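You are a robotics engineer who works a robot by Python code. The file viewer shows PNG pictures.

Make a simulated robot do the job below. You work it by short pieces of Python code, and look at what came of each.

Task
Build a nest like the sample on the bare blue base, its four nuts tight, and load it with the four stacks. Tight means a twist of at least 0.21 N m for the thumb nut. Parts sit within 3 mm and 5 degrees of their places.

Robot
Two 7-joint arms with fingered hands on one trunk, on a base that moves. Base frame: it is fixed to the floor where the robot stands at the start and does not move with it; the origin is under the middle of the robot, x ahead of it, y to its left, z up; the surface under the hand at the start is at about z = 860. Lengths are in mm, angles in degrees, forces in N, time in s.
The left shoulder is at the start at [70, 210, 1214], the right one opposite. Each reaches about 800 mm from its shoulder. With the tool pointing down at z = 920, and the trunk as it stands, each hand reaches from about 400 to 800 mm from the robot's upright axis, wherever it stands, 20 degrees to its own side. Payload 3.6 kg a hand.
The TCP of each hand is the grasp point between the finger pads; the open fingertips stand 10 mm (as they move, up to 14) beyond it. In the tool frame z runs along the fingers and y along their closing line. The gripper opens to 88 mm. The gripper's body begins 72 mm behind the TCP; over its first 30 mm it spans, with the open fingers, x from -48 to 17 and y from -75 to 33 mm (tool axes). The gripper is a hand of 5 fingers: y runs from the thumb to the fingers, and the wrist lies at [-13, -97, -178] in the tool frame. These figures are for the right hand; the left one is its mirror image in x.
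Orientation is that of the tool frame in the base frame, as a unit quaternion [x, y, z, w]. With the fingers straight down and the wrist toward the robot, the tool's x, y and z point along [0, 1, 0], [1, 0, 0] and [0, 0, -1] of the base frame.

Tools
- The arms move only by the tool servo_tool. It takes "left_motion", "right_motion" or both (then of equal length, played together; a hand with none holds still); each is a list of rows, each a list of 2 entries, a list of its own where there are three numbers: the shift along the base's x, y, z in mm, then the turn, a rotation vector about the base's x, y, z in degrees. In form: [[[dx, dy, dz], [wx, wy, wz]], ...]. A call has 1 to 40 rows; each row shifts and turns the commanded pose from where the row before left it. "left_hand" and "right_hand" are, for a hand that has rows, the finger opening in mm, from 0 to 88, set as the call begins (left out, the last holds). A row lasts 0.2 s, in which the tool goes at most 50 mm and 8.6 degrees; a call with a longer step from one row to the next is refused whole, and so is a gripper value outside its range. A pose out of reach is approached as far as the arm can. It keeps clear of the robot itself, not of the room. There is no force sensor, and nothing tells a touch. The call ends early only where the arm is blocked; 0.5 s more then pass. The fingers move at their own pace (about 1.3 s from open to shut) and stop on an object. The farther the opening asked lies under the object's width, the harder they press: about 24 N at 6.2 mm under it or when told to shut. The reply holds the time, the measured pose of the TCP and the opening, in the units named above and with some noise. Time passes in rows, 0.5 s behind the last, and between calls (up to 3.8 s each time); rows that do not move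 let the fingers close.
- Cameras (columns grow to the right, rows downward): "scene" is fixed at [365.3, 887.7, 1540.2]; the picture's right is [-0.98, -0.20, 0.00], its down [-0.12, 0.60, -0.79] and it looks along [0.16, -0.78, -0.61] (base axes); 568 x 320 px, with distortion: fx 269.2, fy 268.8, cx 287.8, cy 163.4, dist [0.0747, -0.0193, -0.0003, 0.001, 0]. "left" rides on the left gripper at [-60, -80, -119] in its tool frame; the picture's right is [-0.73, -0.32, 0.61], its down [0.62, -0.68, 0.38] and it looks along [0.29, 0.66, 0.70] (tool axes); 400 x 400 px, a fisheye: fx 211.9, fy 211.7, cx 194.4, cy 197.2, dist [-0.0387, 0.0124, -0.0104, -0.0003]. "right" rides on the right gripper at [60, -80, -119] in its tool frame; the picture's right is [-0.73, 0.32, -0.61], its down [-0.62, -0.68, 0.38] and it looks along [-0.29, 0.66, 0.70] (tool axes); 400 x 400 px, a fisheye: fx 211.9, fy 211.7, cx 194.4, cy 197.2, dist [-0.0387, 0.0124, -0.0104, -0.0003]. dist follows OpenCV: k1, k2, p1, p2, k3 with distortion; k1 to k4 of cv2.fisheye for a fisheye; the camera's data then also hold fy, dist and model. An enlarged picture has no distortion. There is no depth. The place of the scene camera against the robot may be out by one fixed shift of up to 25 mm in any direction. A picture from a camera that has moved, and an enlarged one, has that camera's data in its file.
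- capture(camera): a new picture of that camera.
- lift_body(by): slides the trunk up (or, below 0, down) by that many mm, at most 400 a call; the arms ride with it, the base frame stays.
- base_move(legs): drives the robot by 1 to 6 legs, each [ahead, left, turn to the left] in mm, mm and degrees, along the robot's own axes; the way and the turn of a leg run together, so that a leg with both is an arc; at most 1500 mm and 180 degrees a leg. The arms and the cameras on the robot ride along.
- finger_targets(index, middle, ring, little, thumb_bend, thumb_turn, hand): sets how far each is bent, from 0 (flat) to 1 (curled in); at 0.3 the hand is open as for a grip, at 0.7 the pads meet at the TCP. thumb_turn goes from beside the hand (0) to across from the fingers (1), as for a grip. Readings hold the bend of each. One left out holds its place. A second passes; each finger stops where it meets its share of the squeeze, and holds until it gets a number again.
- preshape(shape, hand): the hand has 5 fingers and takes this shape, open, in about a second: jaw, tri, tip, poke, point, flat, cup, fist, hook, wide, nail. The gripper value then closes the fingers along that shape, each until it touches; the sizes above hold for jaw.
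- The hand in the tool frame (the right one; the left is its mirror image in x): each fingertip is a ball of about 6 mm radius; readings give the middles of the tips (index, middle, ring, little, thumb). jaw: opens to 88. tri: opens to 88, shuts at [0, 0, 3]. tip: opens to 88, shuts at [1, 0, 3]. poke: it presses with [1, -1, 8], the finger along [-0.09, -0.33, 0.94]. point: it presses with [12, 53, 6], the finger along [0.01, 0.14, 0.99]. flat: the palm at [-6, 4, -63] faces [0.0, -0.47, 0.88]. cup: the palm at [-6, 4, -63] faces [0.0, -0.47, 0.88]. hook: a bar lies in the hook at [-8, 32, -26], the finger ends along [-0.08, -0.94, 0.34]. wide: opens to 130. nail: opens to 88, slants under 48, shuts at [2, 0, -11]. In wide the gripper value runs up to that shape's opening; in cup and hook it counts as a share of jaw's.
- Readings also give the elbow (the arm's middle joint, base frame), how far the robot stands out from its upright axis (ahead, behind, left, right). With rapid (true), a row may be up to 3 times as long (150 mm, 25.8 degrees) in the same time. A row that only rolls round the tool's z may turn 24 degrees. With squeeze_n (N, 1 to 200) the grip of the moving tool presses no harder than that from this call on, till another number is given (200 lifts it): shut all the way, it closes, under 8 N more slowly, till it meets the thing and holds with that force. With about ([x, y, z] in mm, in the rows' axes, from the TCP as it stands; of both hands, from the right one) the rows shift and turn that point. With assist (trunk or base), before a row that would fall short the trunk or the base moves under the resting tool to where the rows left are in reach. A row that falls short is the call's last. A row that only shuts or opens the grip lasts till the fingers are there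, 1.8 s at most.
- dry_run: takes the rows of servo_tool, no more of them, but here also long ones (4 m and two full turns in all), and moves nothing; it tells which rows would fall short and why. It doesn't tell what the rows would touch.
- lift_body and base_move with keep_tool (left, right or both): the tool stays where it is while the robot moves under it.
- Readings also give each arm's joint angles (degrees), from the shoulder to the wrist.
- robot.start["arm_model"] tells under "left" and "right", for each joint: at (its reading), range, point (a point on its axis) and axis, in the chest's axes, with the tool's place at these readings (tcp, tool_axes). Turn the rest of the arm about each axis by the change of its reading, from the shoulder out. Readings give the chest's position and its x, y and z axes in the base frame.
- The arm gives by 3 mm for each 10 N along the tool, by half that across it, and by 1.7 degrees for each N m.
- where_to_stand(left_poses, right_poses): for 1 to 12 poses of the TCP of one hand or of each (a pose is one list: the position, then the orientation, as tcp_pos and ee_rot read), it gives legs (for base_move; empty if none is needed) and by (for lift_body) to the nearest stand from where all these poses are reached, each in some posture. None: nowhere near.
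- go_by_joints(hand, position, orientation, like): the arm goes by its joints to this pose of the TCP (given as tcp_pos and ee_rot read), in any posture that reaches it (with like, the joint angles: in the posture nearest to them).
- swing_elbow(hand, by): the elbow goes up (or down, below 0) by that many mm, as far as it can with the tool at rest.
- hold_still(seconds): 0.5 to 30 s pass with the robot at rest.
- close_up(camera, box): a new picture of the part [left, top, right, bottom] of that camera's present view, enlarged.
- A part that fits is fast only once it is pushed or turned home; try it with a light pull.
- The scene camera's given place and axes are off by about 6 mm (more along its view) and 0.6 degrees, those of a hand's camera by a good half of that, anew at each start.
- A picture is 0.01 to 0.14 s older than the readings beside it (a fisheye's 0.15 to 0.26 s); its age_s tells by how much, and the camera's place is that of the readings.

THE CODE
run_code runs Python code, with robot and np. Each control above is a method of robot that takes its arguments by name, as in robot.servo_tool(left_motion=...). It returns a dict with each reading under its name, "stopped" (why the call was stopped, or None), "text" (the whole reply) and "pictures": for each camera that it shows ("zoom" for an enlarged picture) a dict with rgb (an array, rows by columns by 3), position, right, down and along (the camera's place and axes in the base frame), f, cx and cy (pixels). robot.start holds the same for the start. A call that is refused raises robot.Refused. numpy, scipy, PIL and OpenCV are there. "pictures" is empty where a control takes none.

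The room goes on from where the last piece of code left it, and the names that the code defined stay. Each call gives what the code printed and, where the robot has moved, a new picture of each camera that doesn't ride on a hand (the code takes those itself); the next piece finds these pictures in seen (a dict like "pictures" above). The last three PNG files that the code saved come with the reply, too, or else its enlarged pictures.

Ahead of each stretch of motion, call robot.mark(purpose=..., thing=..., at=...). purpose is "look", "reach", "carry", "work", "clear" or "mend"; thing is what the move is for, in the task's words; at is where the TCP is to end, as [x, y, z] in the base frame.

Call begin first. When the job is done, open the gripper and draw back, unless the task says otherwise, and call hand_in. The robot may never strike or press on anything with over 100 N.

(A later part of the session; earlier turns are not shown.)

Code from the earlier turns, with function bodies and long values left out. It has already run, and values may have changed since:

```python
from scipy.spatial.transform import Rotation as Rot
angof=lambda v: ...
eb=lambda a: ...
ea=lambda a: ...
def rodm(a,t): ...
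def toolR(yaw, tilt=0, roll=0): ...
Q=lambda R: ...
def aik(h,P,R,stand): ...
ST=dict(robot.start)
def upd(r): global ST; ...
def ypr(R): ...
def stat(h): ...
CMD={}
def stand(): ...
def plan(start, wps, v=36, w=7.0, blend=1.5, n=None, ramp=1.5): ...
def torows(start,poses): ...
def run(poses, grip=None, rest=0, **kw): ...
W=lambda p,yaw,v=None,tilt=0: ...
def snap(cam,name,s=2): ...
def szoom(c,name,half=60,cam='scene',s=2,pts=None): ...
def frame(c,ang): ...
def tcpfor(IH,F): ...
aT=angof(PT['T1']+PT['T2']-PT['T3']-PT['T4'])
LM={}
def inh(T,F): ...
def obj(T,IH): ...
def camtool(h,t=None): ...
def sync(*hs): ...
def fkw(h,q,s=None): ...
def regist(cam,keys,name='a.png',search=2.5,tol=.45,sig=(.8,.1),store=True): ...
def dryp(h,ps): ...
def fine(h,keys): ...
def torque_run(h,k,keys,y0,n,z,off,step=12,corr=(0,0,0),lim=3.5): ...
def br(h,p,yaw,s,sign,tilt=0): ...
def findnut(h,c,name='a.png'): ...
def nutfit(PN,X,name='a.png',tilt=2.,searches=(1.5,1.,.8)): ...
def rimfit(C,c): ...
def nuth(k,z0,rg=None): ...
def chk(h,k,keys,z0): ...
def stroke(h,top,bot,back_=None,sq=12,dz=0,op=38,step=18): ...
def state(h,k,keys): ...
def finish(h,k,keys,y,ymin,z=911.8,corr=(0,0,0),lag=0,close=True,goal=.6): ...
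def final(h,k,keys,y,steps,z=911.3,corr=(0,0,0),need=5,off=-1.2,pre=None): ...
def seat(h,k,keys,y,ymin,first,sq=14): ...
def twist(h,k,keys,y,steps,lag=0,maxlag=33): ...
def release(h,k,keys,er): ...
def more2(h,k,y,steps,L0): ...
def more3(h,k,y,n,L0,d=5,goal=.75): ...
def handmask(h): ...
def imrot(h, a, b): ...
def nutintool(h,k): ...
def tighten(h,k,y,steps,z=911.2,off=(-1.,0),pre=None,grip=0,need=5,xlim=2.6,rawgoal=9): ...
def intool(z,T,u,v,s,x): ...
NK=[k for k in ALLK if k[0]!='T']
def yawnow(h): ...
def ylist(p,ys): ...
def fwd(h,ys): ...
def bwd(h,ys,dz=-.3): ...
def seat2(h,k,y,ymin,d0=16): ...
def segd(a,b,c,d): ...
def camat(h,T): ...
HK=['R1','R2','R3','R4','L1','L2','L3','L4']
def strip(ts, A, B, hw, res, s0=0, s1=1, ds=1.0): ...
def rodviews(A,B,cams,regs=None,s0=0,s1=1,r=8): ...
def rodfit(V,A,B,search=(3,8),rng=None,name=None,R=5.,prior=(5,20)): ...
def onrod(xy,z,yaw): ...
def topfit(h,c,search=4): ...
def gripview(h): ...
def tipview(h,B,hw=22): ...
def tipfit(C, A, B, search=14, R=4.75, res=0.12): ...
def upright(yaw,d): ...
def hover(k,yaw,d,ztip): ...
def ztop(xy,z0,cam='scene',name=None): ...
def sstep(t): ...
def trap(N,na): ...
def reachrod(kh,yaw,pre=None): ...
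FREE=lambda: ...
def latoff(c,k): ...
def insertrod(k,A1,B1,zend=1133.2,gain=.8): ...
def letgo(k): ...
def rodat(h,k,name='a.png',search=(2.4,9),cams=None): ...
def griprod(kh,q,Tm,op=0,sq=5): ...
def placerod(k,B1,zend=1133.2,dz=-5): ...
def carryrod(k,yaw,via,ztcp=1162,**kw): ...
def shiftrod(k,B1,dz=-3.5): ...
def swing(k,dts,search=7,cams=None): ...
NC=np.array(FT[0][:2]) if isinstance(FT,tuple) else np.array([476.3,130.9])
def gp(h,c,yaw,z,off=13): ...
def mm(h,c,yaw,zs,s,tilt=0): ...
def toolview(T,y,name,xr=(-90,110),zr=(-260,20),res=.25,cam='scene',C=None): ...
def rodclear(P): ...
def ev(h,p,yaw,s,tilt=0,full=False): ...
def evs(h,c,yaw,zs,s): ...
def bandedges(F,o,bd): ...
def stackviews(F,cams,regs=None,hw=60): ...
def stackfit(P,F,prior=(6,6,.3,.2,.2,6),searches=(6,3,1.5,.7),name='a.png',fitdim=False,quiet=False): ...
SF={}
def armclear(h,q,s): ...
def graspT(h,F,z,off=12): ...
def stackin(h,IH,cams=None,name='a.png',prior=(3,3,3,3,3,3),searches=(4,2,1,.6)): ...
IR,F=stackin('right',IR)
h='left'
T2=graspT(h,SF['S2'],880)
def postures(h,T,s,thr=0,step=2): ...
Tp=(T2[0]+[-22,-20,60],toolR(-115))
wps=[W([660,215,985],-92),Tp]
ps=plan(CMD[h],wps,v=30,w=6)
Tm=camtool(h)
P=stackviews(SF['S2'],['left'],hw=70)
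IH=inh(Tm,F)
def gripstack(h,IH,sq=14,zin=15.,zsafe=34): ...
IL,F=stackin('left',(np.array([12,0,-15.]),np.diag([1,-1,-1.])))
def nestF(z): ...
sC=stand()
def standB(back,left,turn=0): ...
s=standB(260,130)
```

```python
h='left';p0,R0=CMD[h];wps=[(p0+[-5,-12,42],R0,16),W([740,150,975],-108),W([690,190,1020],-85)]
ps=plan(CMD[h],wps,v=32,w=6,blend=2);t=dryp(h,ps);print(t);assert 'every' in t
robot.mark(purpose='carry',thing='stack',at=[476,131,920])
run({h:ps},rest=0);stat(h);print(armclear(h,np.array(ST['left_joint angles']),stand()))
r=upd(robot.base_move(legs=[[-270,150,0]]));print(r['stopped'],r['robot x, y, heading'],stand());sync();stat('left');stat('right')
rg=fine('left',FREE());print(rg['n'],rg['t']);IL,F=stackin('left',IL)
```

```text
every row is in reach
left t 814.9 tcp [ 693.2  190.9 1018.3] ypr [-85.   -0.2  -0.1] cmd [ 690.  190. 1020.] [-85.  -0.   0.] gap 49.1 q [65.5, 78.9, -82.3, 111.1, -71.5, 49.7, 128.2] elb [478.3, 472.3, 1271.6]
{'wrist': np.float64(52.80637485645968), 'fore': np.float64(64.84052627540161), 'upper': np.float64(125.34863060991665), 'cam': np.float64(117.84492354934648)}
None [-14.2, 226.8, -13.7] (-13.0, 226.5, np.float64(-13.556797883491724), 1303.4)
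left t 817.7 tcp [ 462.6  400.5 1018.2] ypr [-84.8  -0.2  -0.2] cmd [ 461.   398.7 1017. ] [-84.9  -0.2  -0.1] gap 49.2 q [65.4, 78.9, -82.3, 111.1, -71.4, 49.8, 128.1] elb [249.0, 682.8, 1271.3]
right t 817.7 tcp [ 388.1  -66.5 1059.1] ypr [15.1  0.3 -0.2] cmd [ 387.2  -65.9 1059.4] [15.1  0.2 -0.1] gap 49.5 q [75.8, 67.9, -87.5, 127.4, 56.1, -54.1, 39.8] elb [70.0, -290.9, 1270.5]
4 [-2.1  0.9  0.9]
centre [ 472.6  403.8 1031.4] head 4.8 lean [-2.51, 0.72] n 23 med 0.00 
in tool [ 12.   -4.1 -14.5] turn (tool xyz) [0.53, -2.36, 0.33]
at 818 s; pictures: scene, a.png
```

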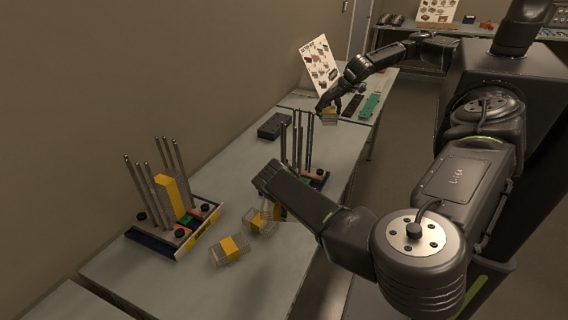

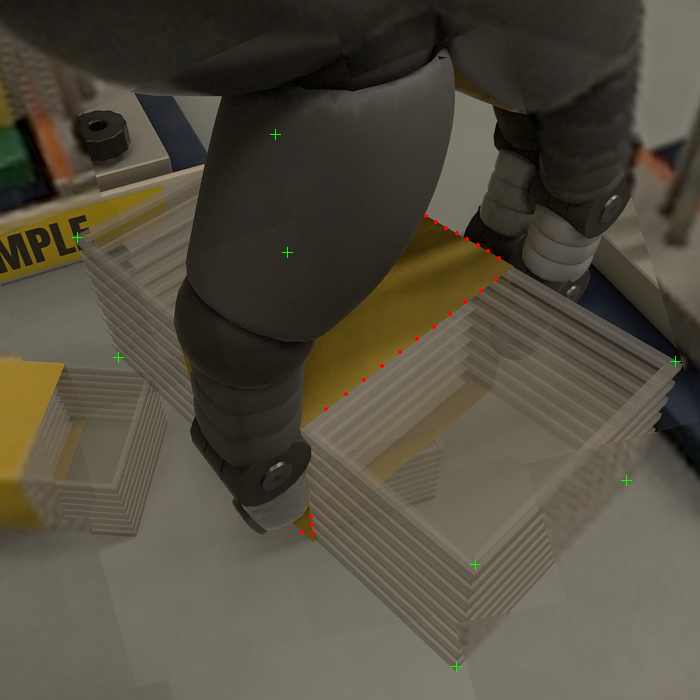

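```python
h='left';CMD[h]=(CMD[h][0]+[-.5,1,.5],CMD[h][1])
Th=tcpfor(IL,nestF(1191));print(Th[0],ypr(Th[1]))
wps=[W([466,345,1170],-58),(np.array([472,250,1200.]),toolR(-32)),(Th[0]+[0,8,20],Th[1]),(Th[0],Th[1],14)]
ps=plan(CMD[h],wps,v=36,w=6.5,blend=2);t=dryp(h,ps+[tcpfor(IL,nestF(z)) for z in range(1160,925,-28)]);print(len(ps),t)
for p,R in ps: print(p.round(0),round(ypr(R)[0]),end=' | ')
assert 'every' in t
run({h:ps},rest=3);stat(h);print(armclear(h,np.array(ST['left_joint angles']),stand()))
szoom([*NC,1160],'a.png',60);szoom([*NC,1160],'b.png',70,'right');snap('left','c.png')
```

```text
[ 477.7  118.8 1176.1] [-13.9   0.5   2.4]
16 left hand would fall short: row 6, 7, 8, 9, 10, 11, 12, 13, 14, 17, 20, 24 (row 6: joint 3, 7 at its end (1 is at the shoulder); short by 28.0 mm and 6.0 degrees; another posture of the arm reaches the last pose; with assist the r
[ 461.  397. 1026.] -83 | [ 462.  388. 1049.] -79 | [ 463.  377. 1082.] -74 | [ 464.  365. 1115.] -68 | [ 465.  353. 1146.] -62 | [ 466.  336. 1168.] -56 | [ 468.  315. 1179.] -50 | [ 469.  292. 1187.] -44 | [ 471.  269. 1194.] -37 | [ 472.  242. 1198.] -31 | [ 474.  209. 1199.] -26 | [ 475.  175. 1198.] -21 | [ 477.  144. 1195.] -17 | [ 478.  126. 1188.] -14 | [ 478.  120. 1179.] -14 | [ 478.  119. 1176.] -14 | Traceback (most recent call last):
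  File "code218", line 6, in <module>
    assert 'every' in t
           ^^^^^^^^^^^^
AssertionError
at 818 s; pictures: scene
```

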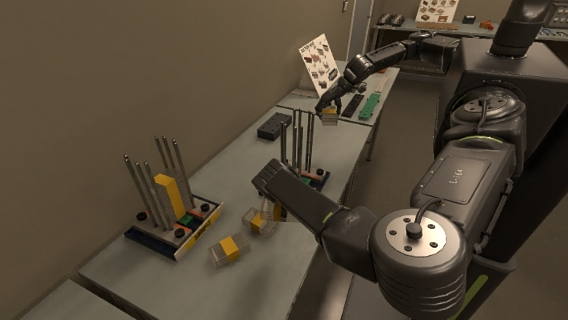

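```python
s=stand();q0=np.array(ST['left_joint angles'])
def jpath(h,q0,q1,n=13):
    out=[fkw(h,q0+(q1-q0)*t,s) for t in np.linspace(0,1,n)];P=np.array([o[0] for o in out]);tl=np.array([np.degrees(np.arccos(-o[1][2,2])) for o in out]);return P,tl
best=[]
for p,y in[((466,345,1190),-50),((470,300,1200),-40),((450,380,1190),-60),((470,250,1210),-30),((430,400,1150),-60),((477,119,1215),-14),((460,400,1100),-70),((500,350,1200),-75)]:
    q,mg,E=aik(h,p,toolR(y),s)
    for i in np.nonzero((mg>3)&(q[:,5]<0)&(q[:,2]<0))[0]:
        P,tl=jpath(h,q0,q[i]);best.append((tl.max(),p,y,q[i].round(0),int(mg[i]),int(rodclear(P).min()),int(P[:,2].min())))
best.sort(key=lambda b:b[0]);seen_=set()
for b in best:
    if (b[1],b[2]) not in seen_: seen_.add((b[1],b[2]));print(round(b[0]),b[1:])
postures(h,CMD[h],s,0,3)
for p,y in[((462,400,1018),-85),((462,400,1018),-70),((462,400,1018),-55),((462,400,1018),-40),((462,380,1100),-70),((462,380,1100),-50),((466,345,1190),-50),((466,345,1190),-70)]:
    q,mg,E=aik(h,p,toolR(y),s);k=np.nonzero(q[:,5]<0)[0];i=k[np.abs(q[k,5]).argmin()];print(p,y,q[i].round(0),E[i].round(0))
```

```text
code219:3: RuntimeWarning: invalid value encountered in arccos
  out=[fkw(h,q0+(q1-q0)*t,s) for t in np.linspace(0,1,n)];P=np.array([o[0] for o in out]);tl=np.array([np.degrees(np.arccos(-o[1][2,2])) for o in out]);return P,tl
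Traceback (most recent call last):
  File "code219", line 11, in <module>
    if (b[1],b[2]) not in seen_: seen_.add((b[1],b[2]));print(round(b[0]),b[1:])
                                                              ~~~~~^^^^^^
ValueError: cannot convert float NaN to integer
at 818 s; pictures: none, as the robot has not moved
```

```python
def jpath(h,q0,q1,n=13):
    out=[fkw(h,q0+(q1-q0)*t,s) for t in np.linspace(0,1,n)];P=np.array([o[0] for o in out]);tl=np.array([np.degrees(np.arccos(np.clip(-o[1][2,2],-1,1))) for o in out]);return P,tl
best=[]
for p,y in[((466,345,1190),-50),((470,300,1200),-40),((450,380,1190),-60),((470,250,1210),-30),((430,400,1150),-60),((477,119,1215),-14),((460,400,1100),-70),((500,350,1200),-75)]:
    q,mg,E=aik(h,p,toolR(y),s)
    for i in np.nonzero((mg>3)&(q[:,5]<0)&(q[:,2]<0))[0]:
        P,tl=jpath(h,q0,q[i]);best.append((tl.max(),p,y,q[i].round(0),int(mg[i]),int(rodclear(P).min()),int(P[:,2].min())))
best.sort(key=lambda b:b[0]);seen_=set()
for b in best:
    if (b[1],b[2]) not in seen_: seen_.add((b[1],b[2]));print(round(b[0]),b[1:])
for p,y in[((462,400,1018),-85),((462,400,1018),-70),((462,400,1018),-55),((462,400,1018),-40),((462,380,1100),-70),((462,380,1100),-50),((466,345,1190),-50),((466,345,1190),-70)]:
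    q,mg,E=aik(h,p,toolR(y),s);k=np.nonzero((q[:,5]<0)&(q[:,1]<92))[0];i=k[np.abs(q[k,5]).argmin()];print(p,y,q[i].round(0),E[i].round(0))
```

```text
42 ((460, 400, 1100), -70, array([-23., 123.,  -1., 121., 145., -24., -56.]), 19, 181, 1019)
43 ((430, 400, 1150), -60, array([ -3., 125., -11., 131., 132., -23., -31.]), 12, 176, 1019)
43 ((470, 250, 1210), -30, array([ 150.,   39., -143.,  127.,   85.,  -40.,   67.]), 4, 35, 1019)
44 ((450, 380, 1190), -60, array([ -7., 134.,  -4., 126., 152., -24., -42.]), 12, 186, 1019)
44 ((470, 300, 1200), -40, array([ 148.,   56., -142.,  128.,   88.,  -43.,   42.]), 4, 57, 1019)
45 ((477, 119, 1215), -14, array([ 150.,    1., -142.,  109.,  104.,  -36.,   89.]), 4, 2, 1019)
47 ((466, 345, 1190), -50, array([ 143.,   72., -136.,  127.,   95.,  -49.,   16.]), 10, 97, 1019)
47 ((500, 350, 1200), -75, array([ 141.,   63., -139.,  109.,  129.,  -50.,  -35.]), 7, 105, 1019)
(462, 400, 1018) -85 [ 134.   50. -177.  111. -180.  -25. -106.] [ 314.  605. 1422.]
(462, 400, 1018) -70 [ 138.   53. -178.  117.  176.  -12.  -91.] [ 301.  619. 1421.]
(462, 400, 1018) -55 [140.  52. 179. 122. -21.  -1. 117.] [ 298.  618. 1429.]
(462, 400, 1018) -40 [140.  50. 178. 127.   1. -15. 109.] [ 301.  611. 1435.]
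(462, 380, 1100) -70 [153.  45. 178. 121. 176. -18. -81.] [ 272.  600. 1482.]
(462, 380, 1100) -50 [ 156.   40.  174.  129. -149.   -1.  -98.] [ 267.  582. 1504.]
(466, 345, 1190) -50 [ 167.   28.  177.  127. -173.  -12.  -58.] [ 222.  538. 1560.]
(466, 345, 1190) -70 [ 163.   37. -178.  120.  178.  -27.  -70.] [ 240.  570. 1532.]
at 818 s; pictures: none, as the robot has not moved
```

```python
cands=[]
for p,y in[((460,370,1195),-45),((470,360,1195),-35),((480,380,1195),-40),((490,350,1195),-45)]:
    q,mg,E=aik(h,p,toolR(y),s)
    for i in np.nonzero((mg>8)&(q[:,5]<0)&(q[:,2]<0)&(q[:,1]<88))[0]:
        P,tl=jpath(h,q0,q[i]);cands.append((round(tl.max()),p,y,q[i].round(0),int(mg[i]),int(rodclear(P).min())))
for c in sorted(cands,key=lambda c:c[0])[:10]: print(c)
c=[c for c in sorted(cands,key=lambda c:c[0]) if c[1]==(480,380,1195)][0];q1=c[3]
for t in np.linspace(0,1,9):
    P,R,ps_=fkw(h,q0+(q1-q0)*t,s);print(P.round(0),ypr(R).round(0),ps_[3].round(0),int(rodclear(P)))
```

```text
(47, (490, 350, 1195), -45, array([ 139.,   70., -132.,  123.,   93.,  -51.,   20.]), 15, 100)
(48, (460, 370, 1195), -45, array([ 147.,   78., -138.,  130.,   92.,  -55.,   19.]), 9, 107)
(48, (470, 360, 1195), -35, array([ 139.,   75., -129.,  130.,   84.,  -58.,   36.]), 13, 101)
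(48, (480, 380, 1195), -40, array([ 144.,   77., -134.,  126.,   90.,  -56.,   23.]), 12, 111)
(48, (490, 350, 1195), -45, array([ 130.,   72., -122.,  123.,   92.,  -54.,   20.]), 20, 105)
(49, (460, 370, 1195), -45, array([ 134.,   80., -122.,  130.,   91.,  -59.,   19.]), 14, 112)
(49, (470, 360, 1195), -35, array([ 127.,   77., -115.,  130.,   82.,  -62.,   36.]), 13, 105)
(49, (480, 380, 1195), -40, array([ 130.,   79., -119.,  126.,   88.,  -59.,   23.]), 17, 116)
(49, (490, 350, 1195), -45, array([ 120.,   74., -110.,  123.,   90.,  -58.,   20.]), 20, 109)
(50, (490, 350, 1195), -45, array([107.,  74., -96., 123.,  88., -62.,  20.]), 19, 112)
[ 461.  401. 1020.] [-85.  -0.   0.] [ 250.  684. 1271.] 204
[ 482.  338. 1086.] [-85.  19.   5.] [ 255.  682. 1282.] 141
[ 511.  303. 1156.] [-81.  34.  10.] [ 258.  681. 1293.] 112
[ 544.  295. 1213.] [-72.  44.  12.] [ 259.  680. 1306.] 129
[ 572.  306. 1246.] [-58.  47.   9.] [ 259.  680. 1318.] 165
[ 587.  327. 1254.] [-44.  43.   5.] [ 256.  681. 1330.] 190
[ 579.  349. 1240.] [-36.  32.   3.] [ 252.  682. 1343.] 198
[ 544.  367. 1218.] [-34.  17.   3.] [ 246.  683. 1354.] 195
[ 484.  381. 1201.] [-39.   1.   0.] [ 238.  685. 1364.] 191
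at 818 s; pictures: none, as the robot has not moved
```

```python
r=upd(robot.go_by_joints(hand='left',position=[480.,390.,1195.],orientation=[float(x) for x in Q(toolR(-40))],like=[130.,80.,-119.,126.,88.,-59.,23.]));print(r['stopped']);sync('left');stat('left')
IL,F=stackin('left',IL);Th=tcpfor(IL,nestF(1191))
wps=[(np.array([477,250,1200.]),toolR(-26)),(Th[0]+[0,8,20],Th[1]),(Th[0],Th[1],14)]
ps=plan(CMD[h],wps,v=36,w=6.5,blend=2);t=dryp(h,ps+[tcpfor(IL,nestF(z)) for z in range(1160,925,-28)]);print(len(ps),t)
```

```text
Traceback (most recent call last):
  File "code222", line 1, in <module>
    r=upd(robot.go_by_joints(hand='left',position=[480.,390.,1195.],orientation=[float(x) for x in Q(toolR(-40))],like=[130.,80.,-119.,126.,88.,-59.,23.]));print(r['stopped']);sync('left');stat('left')
          ~~~~~~~~~~~~~~~~~~^^^^^^^^^^^^^^^^^^^^^^^^^^^^^^^^^^^^^^^^^^^^^^^^^^^^^^^^^^^^^^^^^^^^^^^^^^^^^^^^^^^^^^^^^^^^^^^^^^^^^^^^^^^^^^^^^^^^^^^^^^^^^^
Refused: it found no way there; nothing moved
at 818 s; pictures: scene
```

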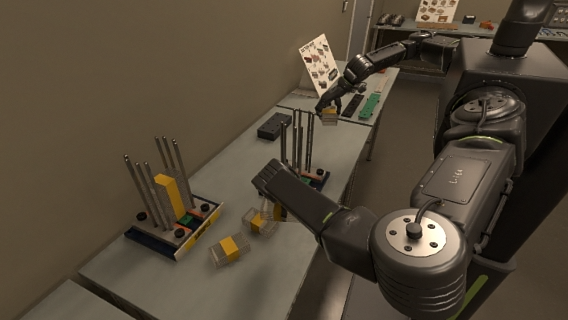

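```python
done=False
for p,y in[((500,360,1195),-45),((520,400,1190),-50),((500,420,1150),-60),((480,420,1120),-70),((520,430,1100),-60),((500,430,1060),-75),((520,450,1180),-30)]:
    q,mg,E=aik(h,p,toolR(y),s);k=np.nonzero((mg>8)&(q[:,5]<0)&(q[:,2]<0)&(q[:,1]<88))[0]
    if not len(k): print(p,y,'none');continue
    for i in sorted({k[mg[k].argmax()],k[0],k[-1]},key=lambda i:-mg[i]):
        P,tl=jpath(h,q0,q[i]);a,b=P[0],P[-1];u=(b-a)/np.linalg.norm(b-a);dev=np.linalg.norm(np.cross(P-a,u),axis=1).max();print(p,y,q[i].round(0),int(mg[i]),'tilt',round(tl.max()),'clear',int(rodclear(P).min()),'dev',int(dev),end=' ')
        if rodclear(P).min()<100: print('skip');continue
        try: r=upd(robot.go_by_joints(hand='left',position=[float(x) for x in p],orientation=[float(x) for x in Q(toolR(y))],like=[float(x) for x in q[i]]));done=True;print('OK',r['stopped']);break
        except robot.Refused as e: print(e)
    if done: break
sync('left');stat('left')
```

```text
(500, 360, 1195) -45 [ 130.   73. -122.  121.   93.  -54.   17.] 23 tilt 48 clear 110 dev 90 it found no way there; nothing moved
(500, 360, 1195) -45 [107.  75. -95. 121.  89. -61.  17.] 19 tilt 50 clear 117 dev 96 it found no way there; nothing moved
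(500, 360, 1195) -45 [ 93.  75. -80. 121.  87. -65.  17.] 15 tilt 52 clear 118 dev 100 it found no way there; nothing moved
(520, 400, 1190) -50 [ 118.   78. -109.  113.   99.  -58.   -2.] 22 tilt 49 clear 132 dev 94 it found no way there; nothing moved
(520, 400, 1190) -50 [102.  78. -92. 113.  97. -61.  -1.] 19 tilt 50 clear 134 dev 95 it found no way there; nothing moved
(520, 400, 1190) -50 [ 86.  78. -74. 113.  95. -65.  -1.] 16 tilt 51 clear 135 dev 98 it found no way there; nothing moved
(500, 420, 1150) -60 [ 111.   83. -108.  114.  105.  -56.  -19.] 24 tilt 48 clear 141 dev 110 it found no way there; nothing moved
(500, 420, 1150) -60 [ 83.  83. -78. 114. 102. -59. -18.] 21 tilt 49 clear 142 dev 111 it found no way there; nothing moved
(500, 420, 1150) -60 [ 60.  82. -53. 114. 100. -63. -17.] 18 tilt 51 clear 141 dev 113 it found no way there; nothing moved
(480, 420, 1120) -70 [ 97.  85. -99. 115. 109. -56. -32.] 25 tilt 48 clear 142 dev 128 it found no way there; nothing moved
(480, 420, 1120) -70 [ 64.  84. -63. 115. 106. -59. -31.] 22 tilt 49 clear 143 dev 130 it found no way there; nothing moved
(480, 420, 1120) -70 [ 42.  82. -40. 115. 103. -62. -30.] 18 tilt 50 clear 141 dev 133 it found no way there; nothing moved
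(520, 430, 1100) -60 [ 104.   81. -110.  109.  105.  -49.  -25.] 32 tilt 45 clear 143 dev 108 it found no way there; nothing moved
(520, 430, 1100) -60 [ 63.  81. -65. 109. 100. -55. -24.] 25 tilt 48 clear 145 dev 108 it found no way there; nothing moved
(520, 430, 1100) -60 [ 48.  79. -48. 109.  97. -59. -23.] 22 tilt 49 clear 144 dev 111 it found no way there; nothing moved
(500, 430, 1060) -75 [ 103.   80. -116.  106.  116.  -48.  -49.] 30 tilt 44 clear 144 dev 124 it found no way there; nothing moved
(500, 430, 1060) -75 [ 51.  79. -58. 106. 107. -57. -44.] 23 tilt 48 clear 146 dev 127 it found no way there; nothing moved
(500, 430, 1060) -75 [ 39.  77. -44. 106. 104. -60. -43.] 20 tilt 49 clear 144 dev 132 it found no way there; nothing moved
(520, 450, 1180) -30 [ 137.   84. -129.  118.   86.  -60.   19.] 18 tilt 48 clear 141 dev 127 it found no way there; nothing moved
(520, 450, 1180) -30 [100.  86. -90. 118.  84. -63.  18.] 17 tilt 50 clear 143 dev 126 it found no way there; nothing moved
(520, 450, 1180) -30 [ 63.  84. -51. 118.  83. -66.  18.] 14 tilt 52 clear 143 dev 126 it found no way there; nothing moved
left t 817.7 tcp [ 462.6  400.5 1018.2] ypr [-84.8  -0.2  -0.2] cmd [ 461.   398.7 1017. ] [-84.9  -0.2  -0.1] gap 49.2 q [65.4, 78.9, -82.3, 111.1, -71.4, 49.8, 128.1] elb [249.0, 682.8, 1271.3]
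at 818 s; pictures: scene
```

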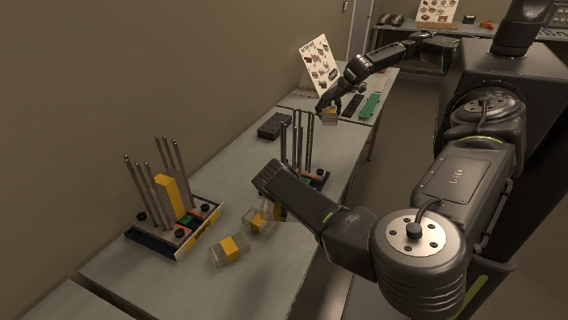

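```python
def jrows(h,qs,n):
    # poses along a joint path, made to start at the commanded pose
    qs=np.array(qs,float);L=np.r_[0,np.cumsum(np.abs(np.diff(qs,axis=0)).max(1))];P0,R0,_=fkw(h,qs[0],s);dR=CMD[h][1]@R0.T;out=[]
    for f in trap(n,2):
        q=np.array([np.interp(f*L[-1],L,qs[:,j]) for j in range(7)]);P,R,_=fkw(h,q,s);out.append((P+CMD[h][0]-P0,dR@R))
    return out
Th=tcpfor(IL,nestF(1191))
def tonest(start): return plan(start,[(np.array([479,250,1202.]),toolR(-26)),(Th[0]+[0,8,20],Th[1]),(Th[0],Th[1],14)],v=36,w=6.5,blend=2)
for nm,qs,n in[('lin',[q0,[118,78,-109,118,93,-58,14]],18),('lin22',[q0,[118,78,-109,118,93,-58,14]],24),('hi',[q0,[105,72,-125,115,-10,2,75],[130,73,-122,121,93,-54,17]],20),('two',[q0,[85,78,-95,113,-45,15,105],[95,78,-100,115,-25,-15,90],[118,78,-109,118,93,-58,14]],24)]:
    ps=jrows(h,qs,n);rw=torows(CMD[h],ps);mx=max(np.linalg.norm(r[1]) for r in rw);ps2=ps+tonest(ps[-1]);tl=max(np.degrees(np.arccos(min(1,-R[2,2]))) for p,R in ps)
    print(nm,len(ps2),'max turn %.1f tilt %.0f clear %d'%(mx,tl,rodclear(np.array([p for p,R in ps])).min()),ps[-1][0],ypr(ps[-1][1]),dryp(h,ps2[:39]+[tcpfor(IL,nestF(1000))])[:200])
```

```text
lin 29 max turn 10.0 tilt 49 clear 123 [ 511.   385.7 1187.9] [-41.3   0.1  -2.6] every row is in reach
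lin22 35 max turn 7.5 tilt 49 clear 123 [ 511.   385.7 1187.9] [-41.3   0.1  -2.6] every row is in reach
hi 30 max turn 8.1 tilt 37 clear 106 [ 500.   356.8 1192.4] [-44.7   0.2  -0.5] every row is in reach
two 35 max turn 10.0 tilt 58 clear 141 [ 511.   385.7 1187.9] [-41.3   0.1  -2.6] every row is in reach
at 818 s; pictures: scene
```

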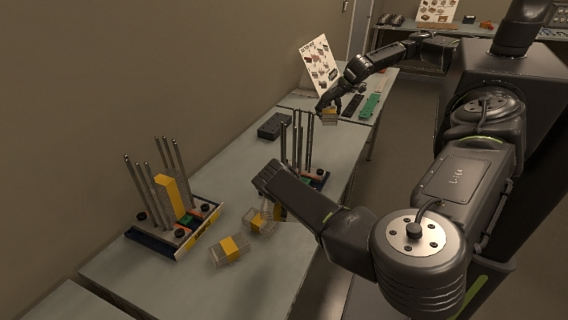

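```python
ps=jrows(h,[q0,[118,78,-109,118,93,-58,14]],22);print(max(np.linalg.norm(r[1]) for r in torows(CMD[h],ps)))
run({h:ps},rest=0);stat(h);IL,F=stackin('left',IL);Th=tcpfor(IL,nestF(1191))
ps=tonest(CMD[h]);t=dryp(h,ps+[tcpfor(IL,nestF(z)) for z in range(1160,925,-28)]);print(len(ps),t)
```

```text
8.18121653362139
left t 822.7 tcp [ 511.7  387.5 1189.7] ypr [-41.6   0.2  -2.6] cmd [ 511.   385.7 1187.9] [-41.3   0.1  -2.6] gap 49.1 q [139.6, 75.3, -133.1, 118.1, 97.1, -52.4, 12.9] elb [244.1, 678.5, 1362.0]
centre [ 516.8  400.1 1200.8] head 47.4 lean [-8.8, 1.1] n 25 med 0.01 
in tool [ 13.2  -3.6 -11.8] turn (tool xyz) [1.48, -6.25, 1.1]
11 every row is in reach
at 823 s; pictures: scene, a.png
```

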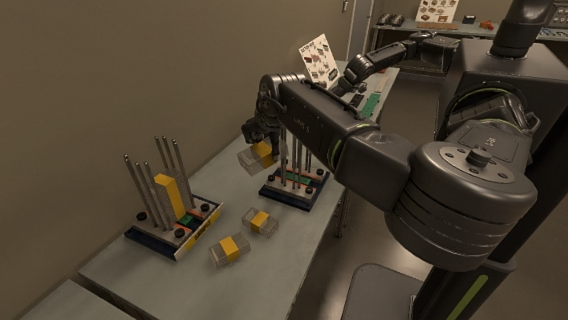

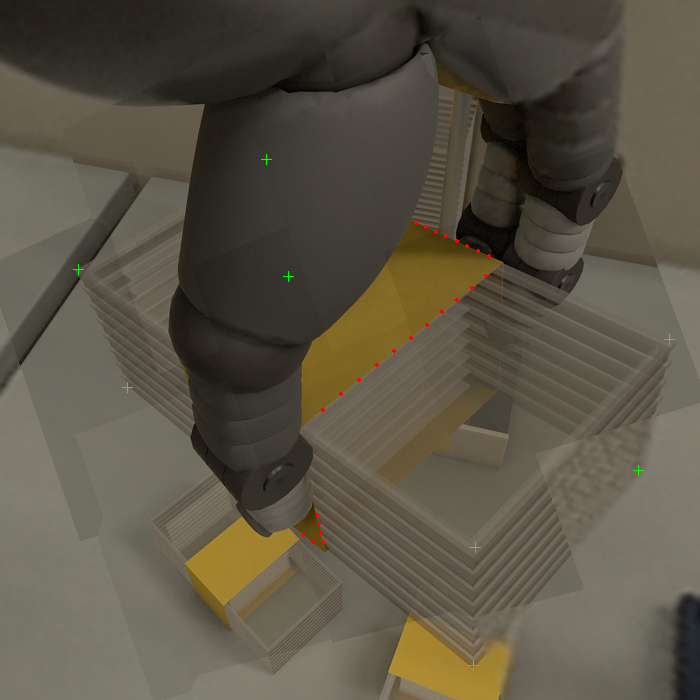

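```python
IR2,F=stackin('right',IR,name='b.png')
run({'left':[CMD['left']],'right':[CMD['right']]},{'left':0,'right':0},rest=1,squeeze_n=200)
print([ST['left_fingertips'][i] for i in(0,1,4)],[ST['right_fingertips'][i] for i in(0,1,4)])
IL,F=stackin('left',IL,name=None);IR,F=stackin('right',IR2,name=None)
upd(robot.hold_still(seconds=2));IL,F=stackin('left',IL);IR,F=stackin('right',IR,name=None);szoom(CMD['left'][0],'c.png',60)
```

```text
centre [ 388.5  -78.  1074.6] head 105.0 lean [1.62, 1.04] n 25 med 0.01 
in tool [-11.4  -1.2 -15. ] turn (tool xyz) [1.18, 1.78, -0.07]
[[-9.1, 26.5, 3.9], [7.4, 27.2, 3.1], [-0.7, -34.7, 2.7]] [[6.6, 29.5, 4.5], [-7.5, 30.2, 2.7], [0.3, -32.8, 3.0]]
centre [ 516.7  399.6 1200.8] head 48.2 lean [-8.37, 1.04] n 25 med 0.01 
in tool [ 12.6  -3.4 -11.7] turn (tool xyz) [1.34, -5.8, 0.35]
centre [ 388.3  -77.6 1074.7] head 104.4 lean [1.48, 0.6] n 25 med 0.00 
in tool [-10.8  -1.2 -15.1] turn (tool xyz) [0.75, 1.66, 0.56]
centre [ 516.6  399.6 1201.2] head 48.3 lean [-8.04, 1.36] n 25 med 0.00 
in tool [ 12.6  -3.6 -12. ] turn (tool xyz) [1.67, -5.47, 0.34]
centre [ 388.4  -77.6 1074.7] head 104.5 lean [1.33, 0.63] n 25 med 0.01 
in tool [-10.9  -1.2 -15. ] turn (tool xyz) [0.78, 1.51, 0.45]
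at 825 s; pictures: scene, b.png, a.png, c.png
```

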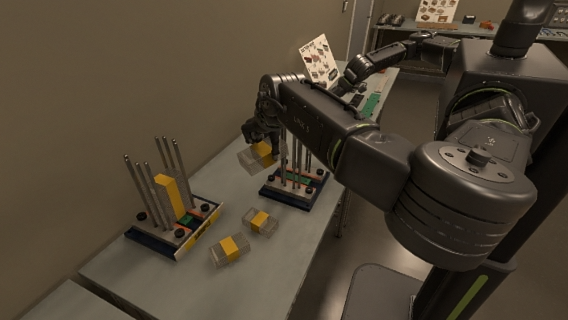

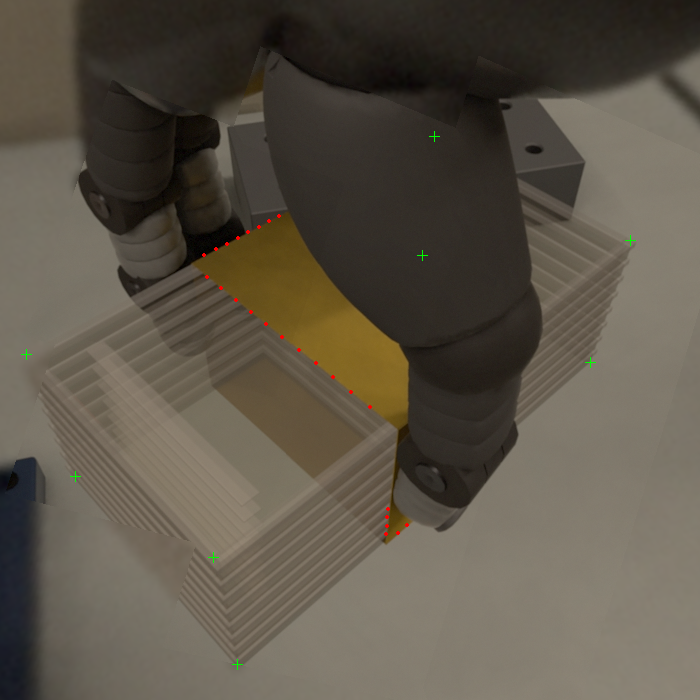

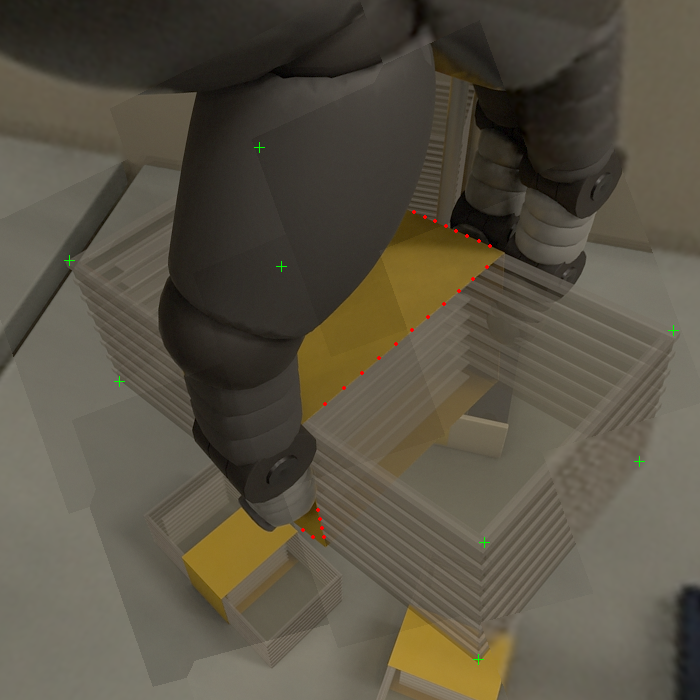

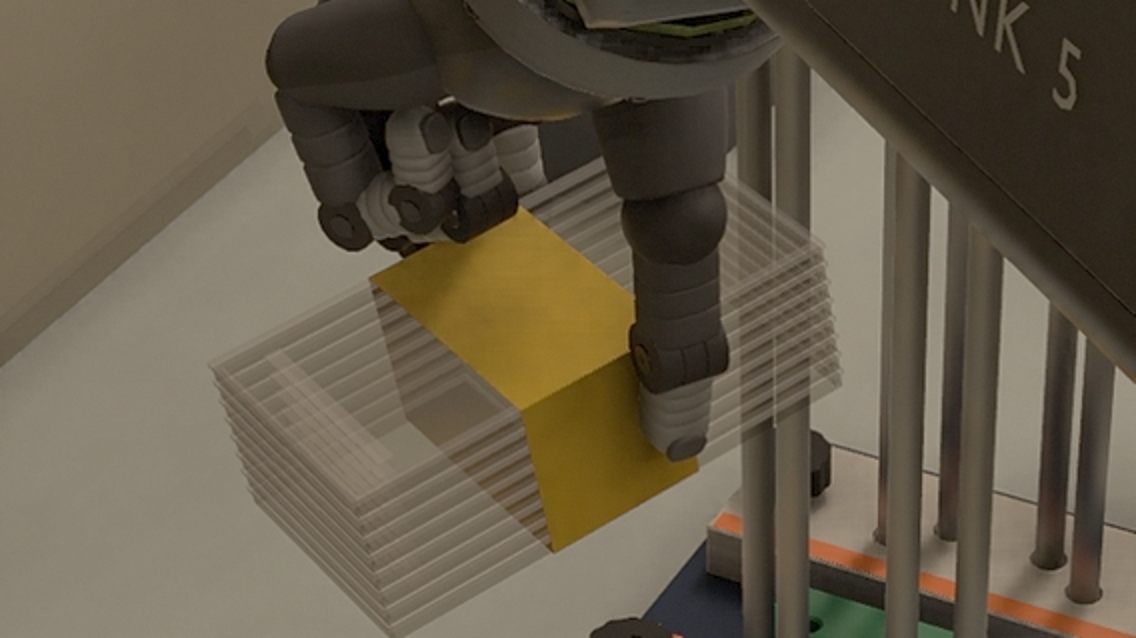

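```python
Tm=camtool('left');F0=obj(Tm,IL);Ps=stackviews(F0,['scene'],hw=70);Fs,_=stackfit(Ps,F0,(4,4,4,4,4,4),(5,2,1,.6),name='a.png');I=inh(Tm,Fs);print(I[0],np.round(np.degrees(Rot.from_matrix(I[1]@np.diag([1,-1,-1.])).as_rotvec()),2).tolist())
print(Tm[0],ST['left_tcp_pos'],CMD['left'][0])
```

```text
centre [ 516.7  398.5 1200.3] head 47.7 lean [-8.19, 0.64] n 57 med 0.03 
[ 11.9  -2.8 -11.1] [1.0, -5.62, 0.89]
[ 510.6  387.4 1189.8] [512.0, 387.5, 1189.8] [ 511.   385.7 1187.9]
at 825 s; pictures: a.png
```

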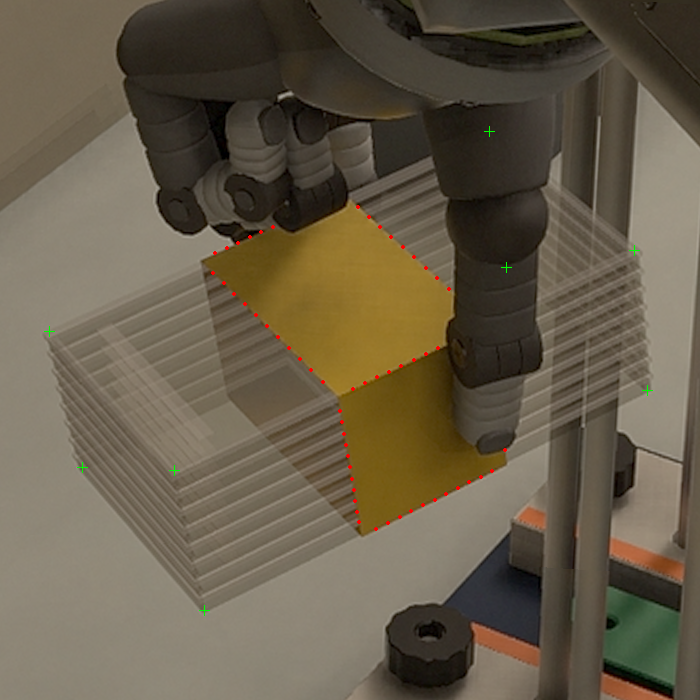

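```python
IL=(np.array([12.3,-3.2,-11.6]),Rot.from_rotvec(np.radians([1.2,-5.55,.65])).as_matrix()@np.diag([1,-1,-1.]))
def nestF(z,lean=0):
    R=frame([0,0,0],aT+90)[1]@Rot.from_euler('y',-lean,degrees=True).as_matrix();return (np.array([*NC,z-18])+R[:,2]*18,R)
CMD[h]=(CMD[h][0]+[0,1.5,1.5],CMD[h][1])
Th=tcpfor(IL,nestF(1192,-3));print(Th[0],ypr(Th[1]))
def tonest(start,via=(479,250)): return plan(start,[(np.array([*via,Th[0][2]+22]),toolR(-26,0,ypr(Th[1])[2])),(Th[0]+[0,8,18],Th[1]),(Th[0],Th[1],12)],v=34,w=6,blend=2.5)
ps=tonest(CMD[h]);t=dryp(h,ps+[tcpfor(IL,nestF(z,-3)) for z in range(1160,925,-28)]);print(len(ps),t);assert 'every' in t
run({h:ps},rest=3);stat(h);print(armclear(h,np.array(ST['left_joint angles']),stand()))
szoom([*NC,1160],'a.png',60);szoom([*NC,1160],'b.png',70,'right');snap('left','c.png')
```

```text
[ 477.1  119.5 1179.9] [-13.6   1.2   2.5]
12 every row is in reach
left t 829.2 tcp [ 478.4  117.2 1179. ] ypr [-13.5   1.1   2.7] cmd [ 477.1  119.5 1179.9] [-13.6   1.2   2.5] gap 41.2 q [124.3, 17.4, -117.3, 110.5, 75.7, -67.2, 95.5] elb [365.2, 422.1, 1461.1]
{'wrist': np.float64(174.75184224521075), 'fore': np.float64(177.6586986648139), 'upper': np.float64(326.1746404388553), 'cam': np.float64(136.76290224994491)}
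at 829 s; pictures: scene, a.png, b.png, c.png
```

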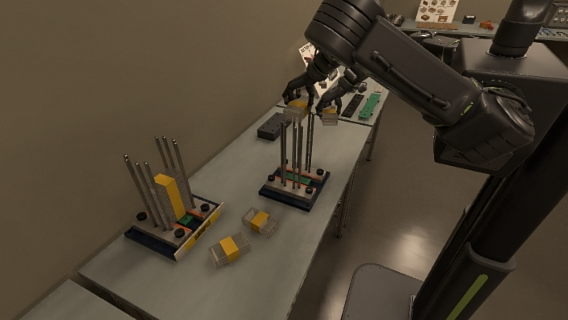

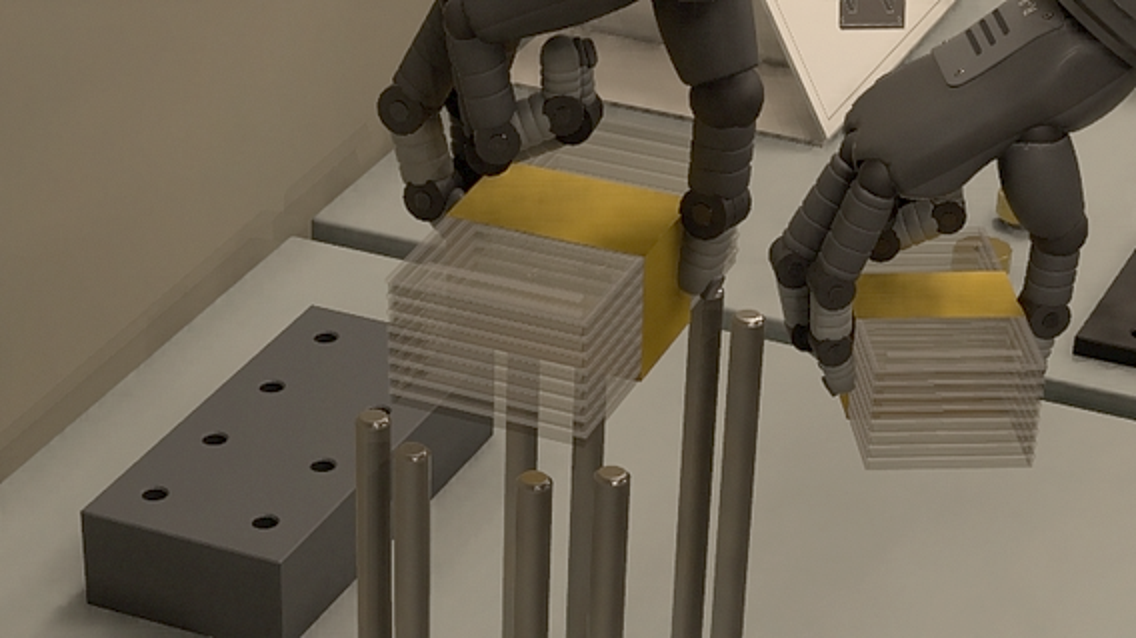

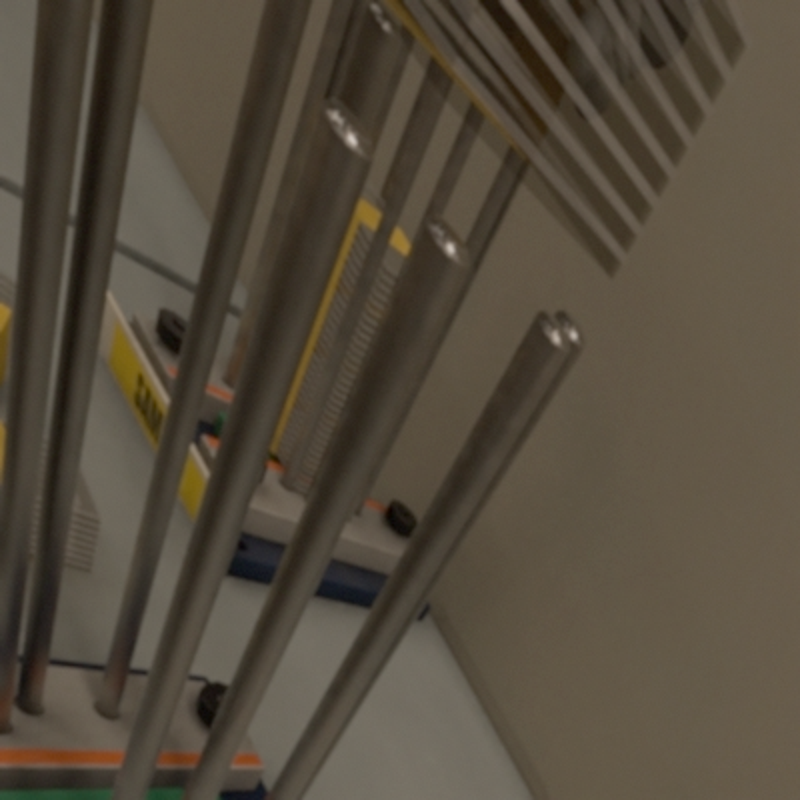

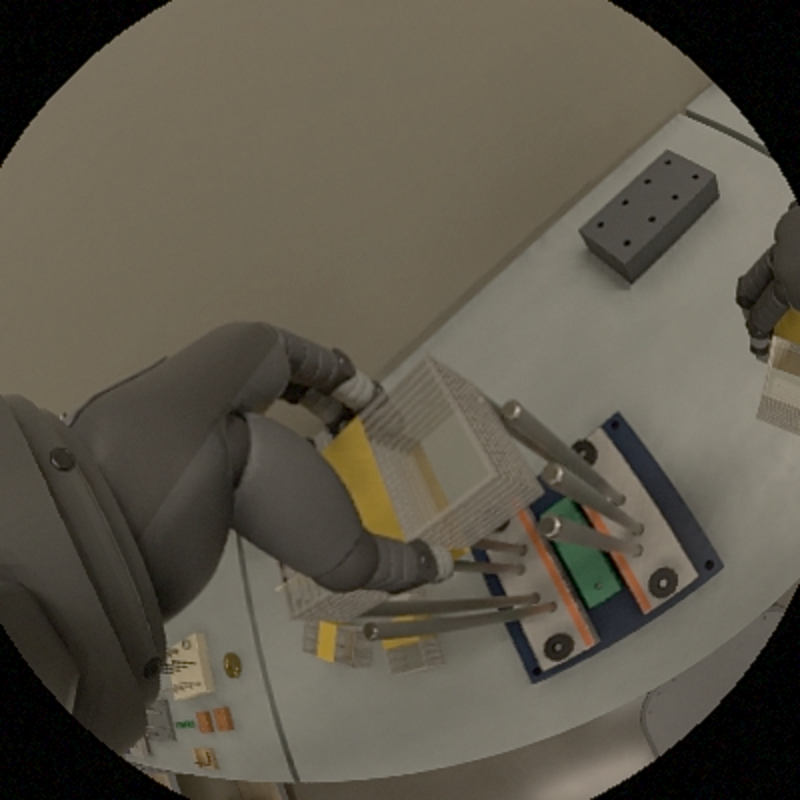

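```python
for k in HK: LM['t'+k]=(np.array([*LM[k][0][:2],1146.9]),(3.2,3.6),1,1.)
print(LM['R1'],NK)
BK_=[k for k in NK if k not in HK]
def nestrel(F):
    R=frame([0,0,0],aT)[1];c=F[0]-F[1][:,2]*18;d=R.T@(c-[*NC,0]);Rr=R.T@F[1];X=np.array([[sx*52.3,sy*27,z] for z in(-35.5,-1) for sx in(-1,1) for sy in(-1,1)]);Cn=(F[0]+X@F[1].T-[*NC,0])@R
    print('centre a %.1f b %.1f top %.1f yaw %.1f lean %.1f %.1f'%(d[0],d[1],F[0][2],angof(Rr[:,0])-90,*np.degrees(Rr[2,:2])),'| bottom a %.1f..%.1f b %.1f..%.1f z %.1f'%(Cn[:4,0].min(),Cn[:4,0].max(),Cn[:4,1].min(),Cn[:4,1].max(),Cn[:4,2].min()),'| top a %.1f..%.1f b %.1f..%.1f (rods 28.75, 54.25)'%(Cn[4:,0].min(),Cn[4:,0].max(),Cn[4:,1].min(),Cn[4:,1].max()))
def stackat(h,IH,keys,cams=None,name='a.png'):
    rg=regist(h,keys,name='b.png',sig=(3,.4),tol=.7,store=False,search=4);Tm=rg['tool'];F=obj(Tm,IH);P=stackviews(F,cams or ['scene',h],{h:rg},hw=70);F,_=stackfit(P,F,(3,3,3,2,2,2),(4,2,1,.6),name=name);I=inh(Tm,F)
    print('tool',Tm[0],ypr(Tm[1]),'cmd',CMD[h][0],'in tool',I[0],np.round(np.degrees(Rot.from_matrix(I[1]@np.diag([1,-1,-1.])).as_rotvec()),2).tolist());nestrel(F);return F,I,Tm
F,I,Tm=stackat('left',IL,['tR2','tR3','tR4','tL4']+BK_)
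```

```text
(array([496.9,  76.1, 896.2]), (4.5, 5.15), 1, 0.7) ['E1', 'E2', 'R1', 'R2', 'R3', 'R4', 'L1', 'L2', 'L3', 'L4', 'K1', 'K2', 'K3', 'K4']
reg left [-0.18, -0.94, -1.95, -0.01, 0.01, -0.06] {'tR2': 0.46, 'tR3': 0.15, 'tR4': 0.12, 'tL4': 0.21, 'E2': 0.29, 'K2': 0.2, 'K3': 0.13, 'K4': 0.05}
centre [ 476.9  129.4 1191.1] head 75.9 lean [-2.64, 0.04] n 80 med 0.05 
tool [ 476.9  116.4 1179.1] [-13.5   1.1   2.8] cmd [ 477.1  119.5 1179.9] in tool [ 13.3  -2.8 -11.3] [1.13, -5.4, 0.65]
centre a 1.0 b -2.1 top 1191.1 yaw 0.1 lean -2.6 0.0 | bottom a -26.2..28.1 b -55.2..49.4 z 1153.2 | top a -26.1..28.1 b -53.6..51.0 (rods 28.75, 54.25)
at 829 s; pictures: b.png, a.png
```

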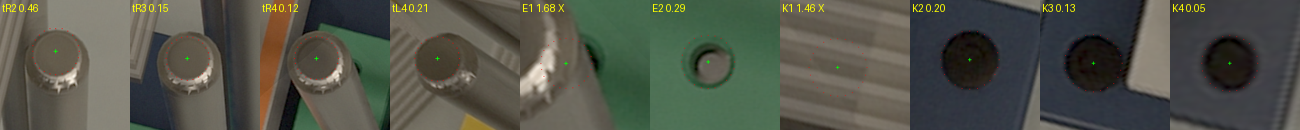

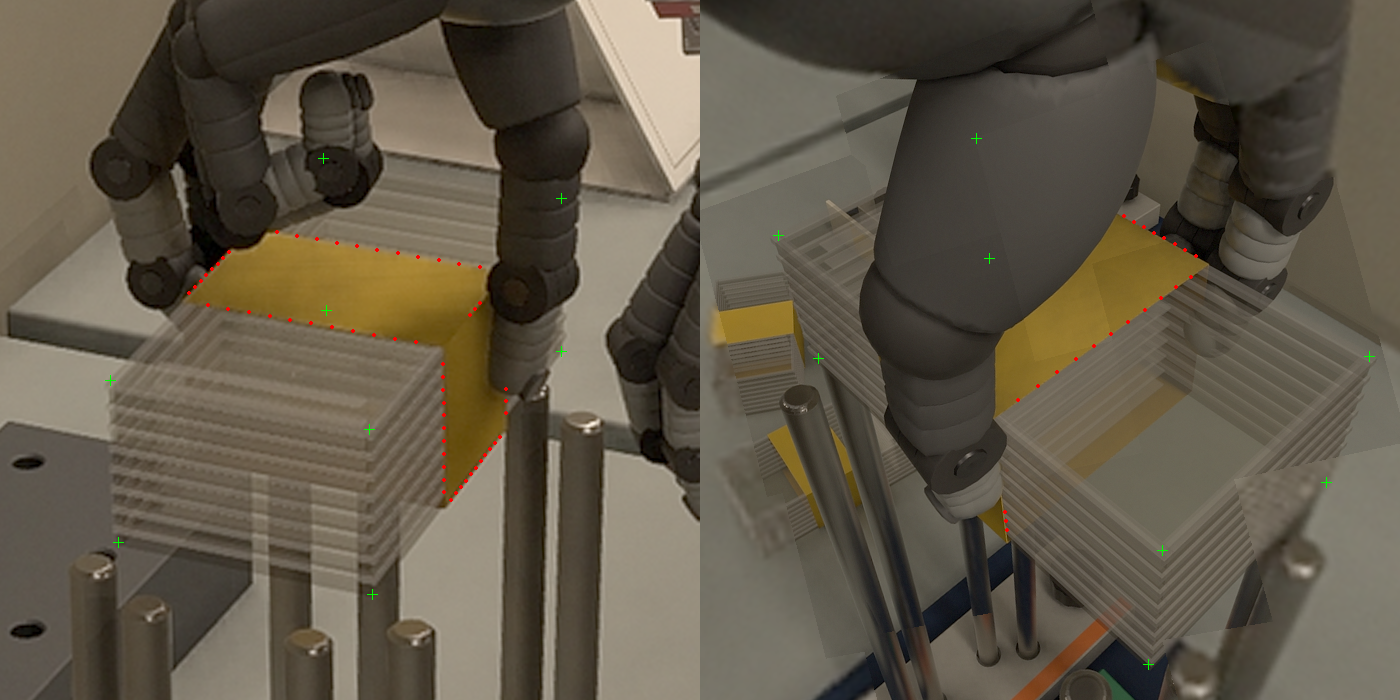

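```python
h='left'; stat(h)
IL=I;p0,R=CMD[h];e=-1.0*ea(aT)+2.6*eb(aT)
ps=plan(CMD[h],[(p0+e+[0,0,-2],R,3),(p0+e+[0,0,-24],R,6)],blend=1.2);t=dryp(h,ps);assert 'every' in t,t
robot.mark(purpose='carry',thing='stack',at=[477,119,921])
run({h:ps},rest=2);stat(h)
F,I,Tm=stackat('left',IL,['tR2','tR3','tR4','tL4']+BK_);szoom([*NC,1150],'c.png',50)
```

```text
left t 829.2 tcp [ 478.4  117.2 1179. ] ypr [-13.5   1.1   2.7] cmd [ 477.1  119.5 1179.9] [-13.6   1.2   2.5] gap 41.2 q [124.3, 17.4, -117.3, 110.5, 75.7, -67.2, 95.5] elb [365.2, 422.1, 1461.1]
left t 831.1 tcp [ 476.3  123.5 1153.9] ypr [-13.4   1.1   2.7] cmd [ 476.8  122.3 1155.9] [-13.6   1.2   2.5] gap 34.4 q [121.9, 17.6, -118.9, 112.1, 71.7, -66.6, 98.7] elb [372.5, 418.7, 1451.7]
reg left [-0.06, -0.17, 0.55, 0.15, -0.09, 0.05] {'tR2': 0.25, 'tR3': 0.33, 'E2': 0.16, 'K1': 0.22, 'K2': 0.06, 'K3': 0.4, 'K4': 0.09}
centre [ 476.1  135.5 1165.5] head 75.3 lean [-5.8, 1.88] n 90 med 0.05 
tool [ 475.2  121.2 1155.4] [-13.4   1.1   2.9] cmd [ 476.8  122.3 1155.9] in tool [14.6 -2.3 -9.4] [3.04, -8.68, 1.39]
centre a -1.9 b 2.6 top 1165.5 yaw -0.5 lean -5.8 1.9 | bottom a -29.9..24.9 b -51.5..53.2 z 1124.0 | top a -28.7..26.1 b -48.0..56.7 (rods 28.75, 54.25)
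at 831 s; pictures: scene, b.png, a.png, c.png
```

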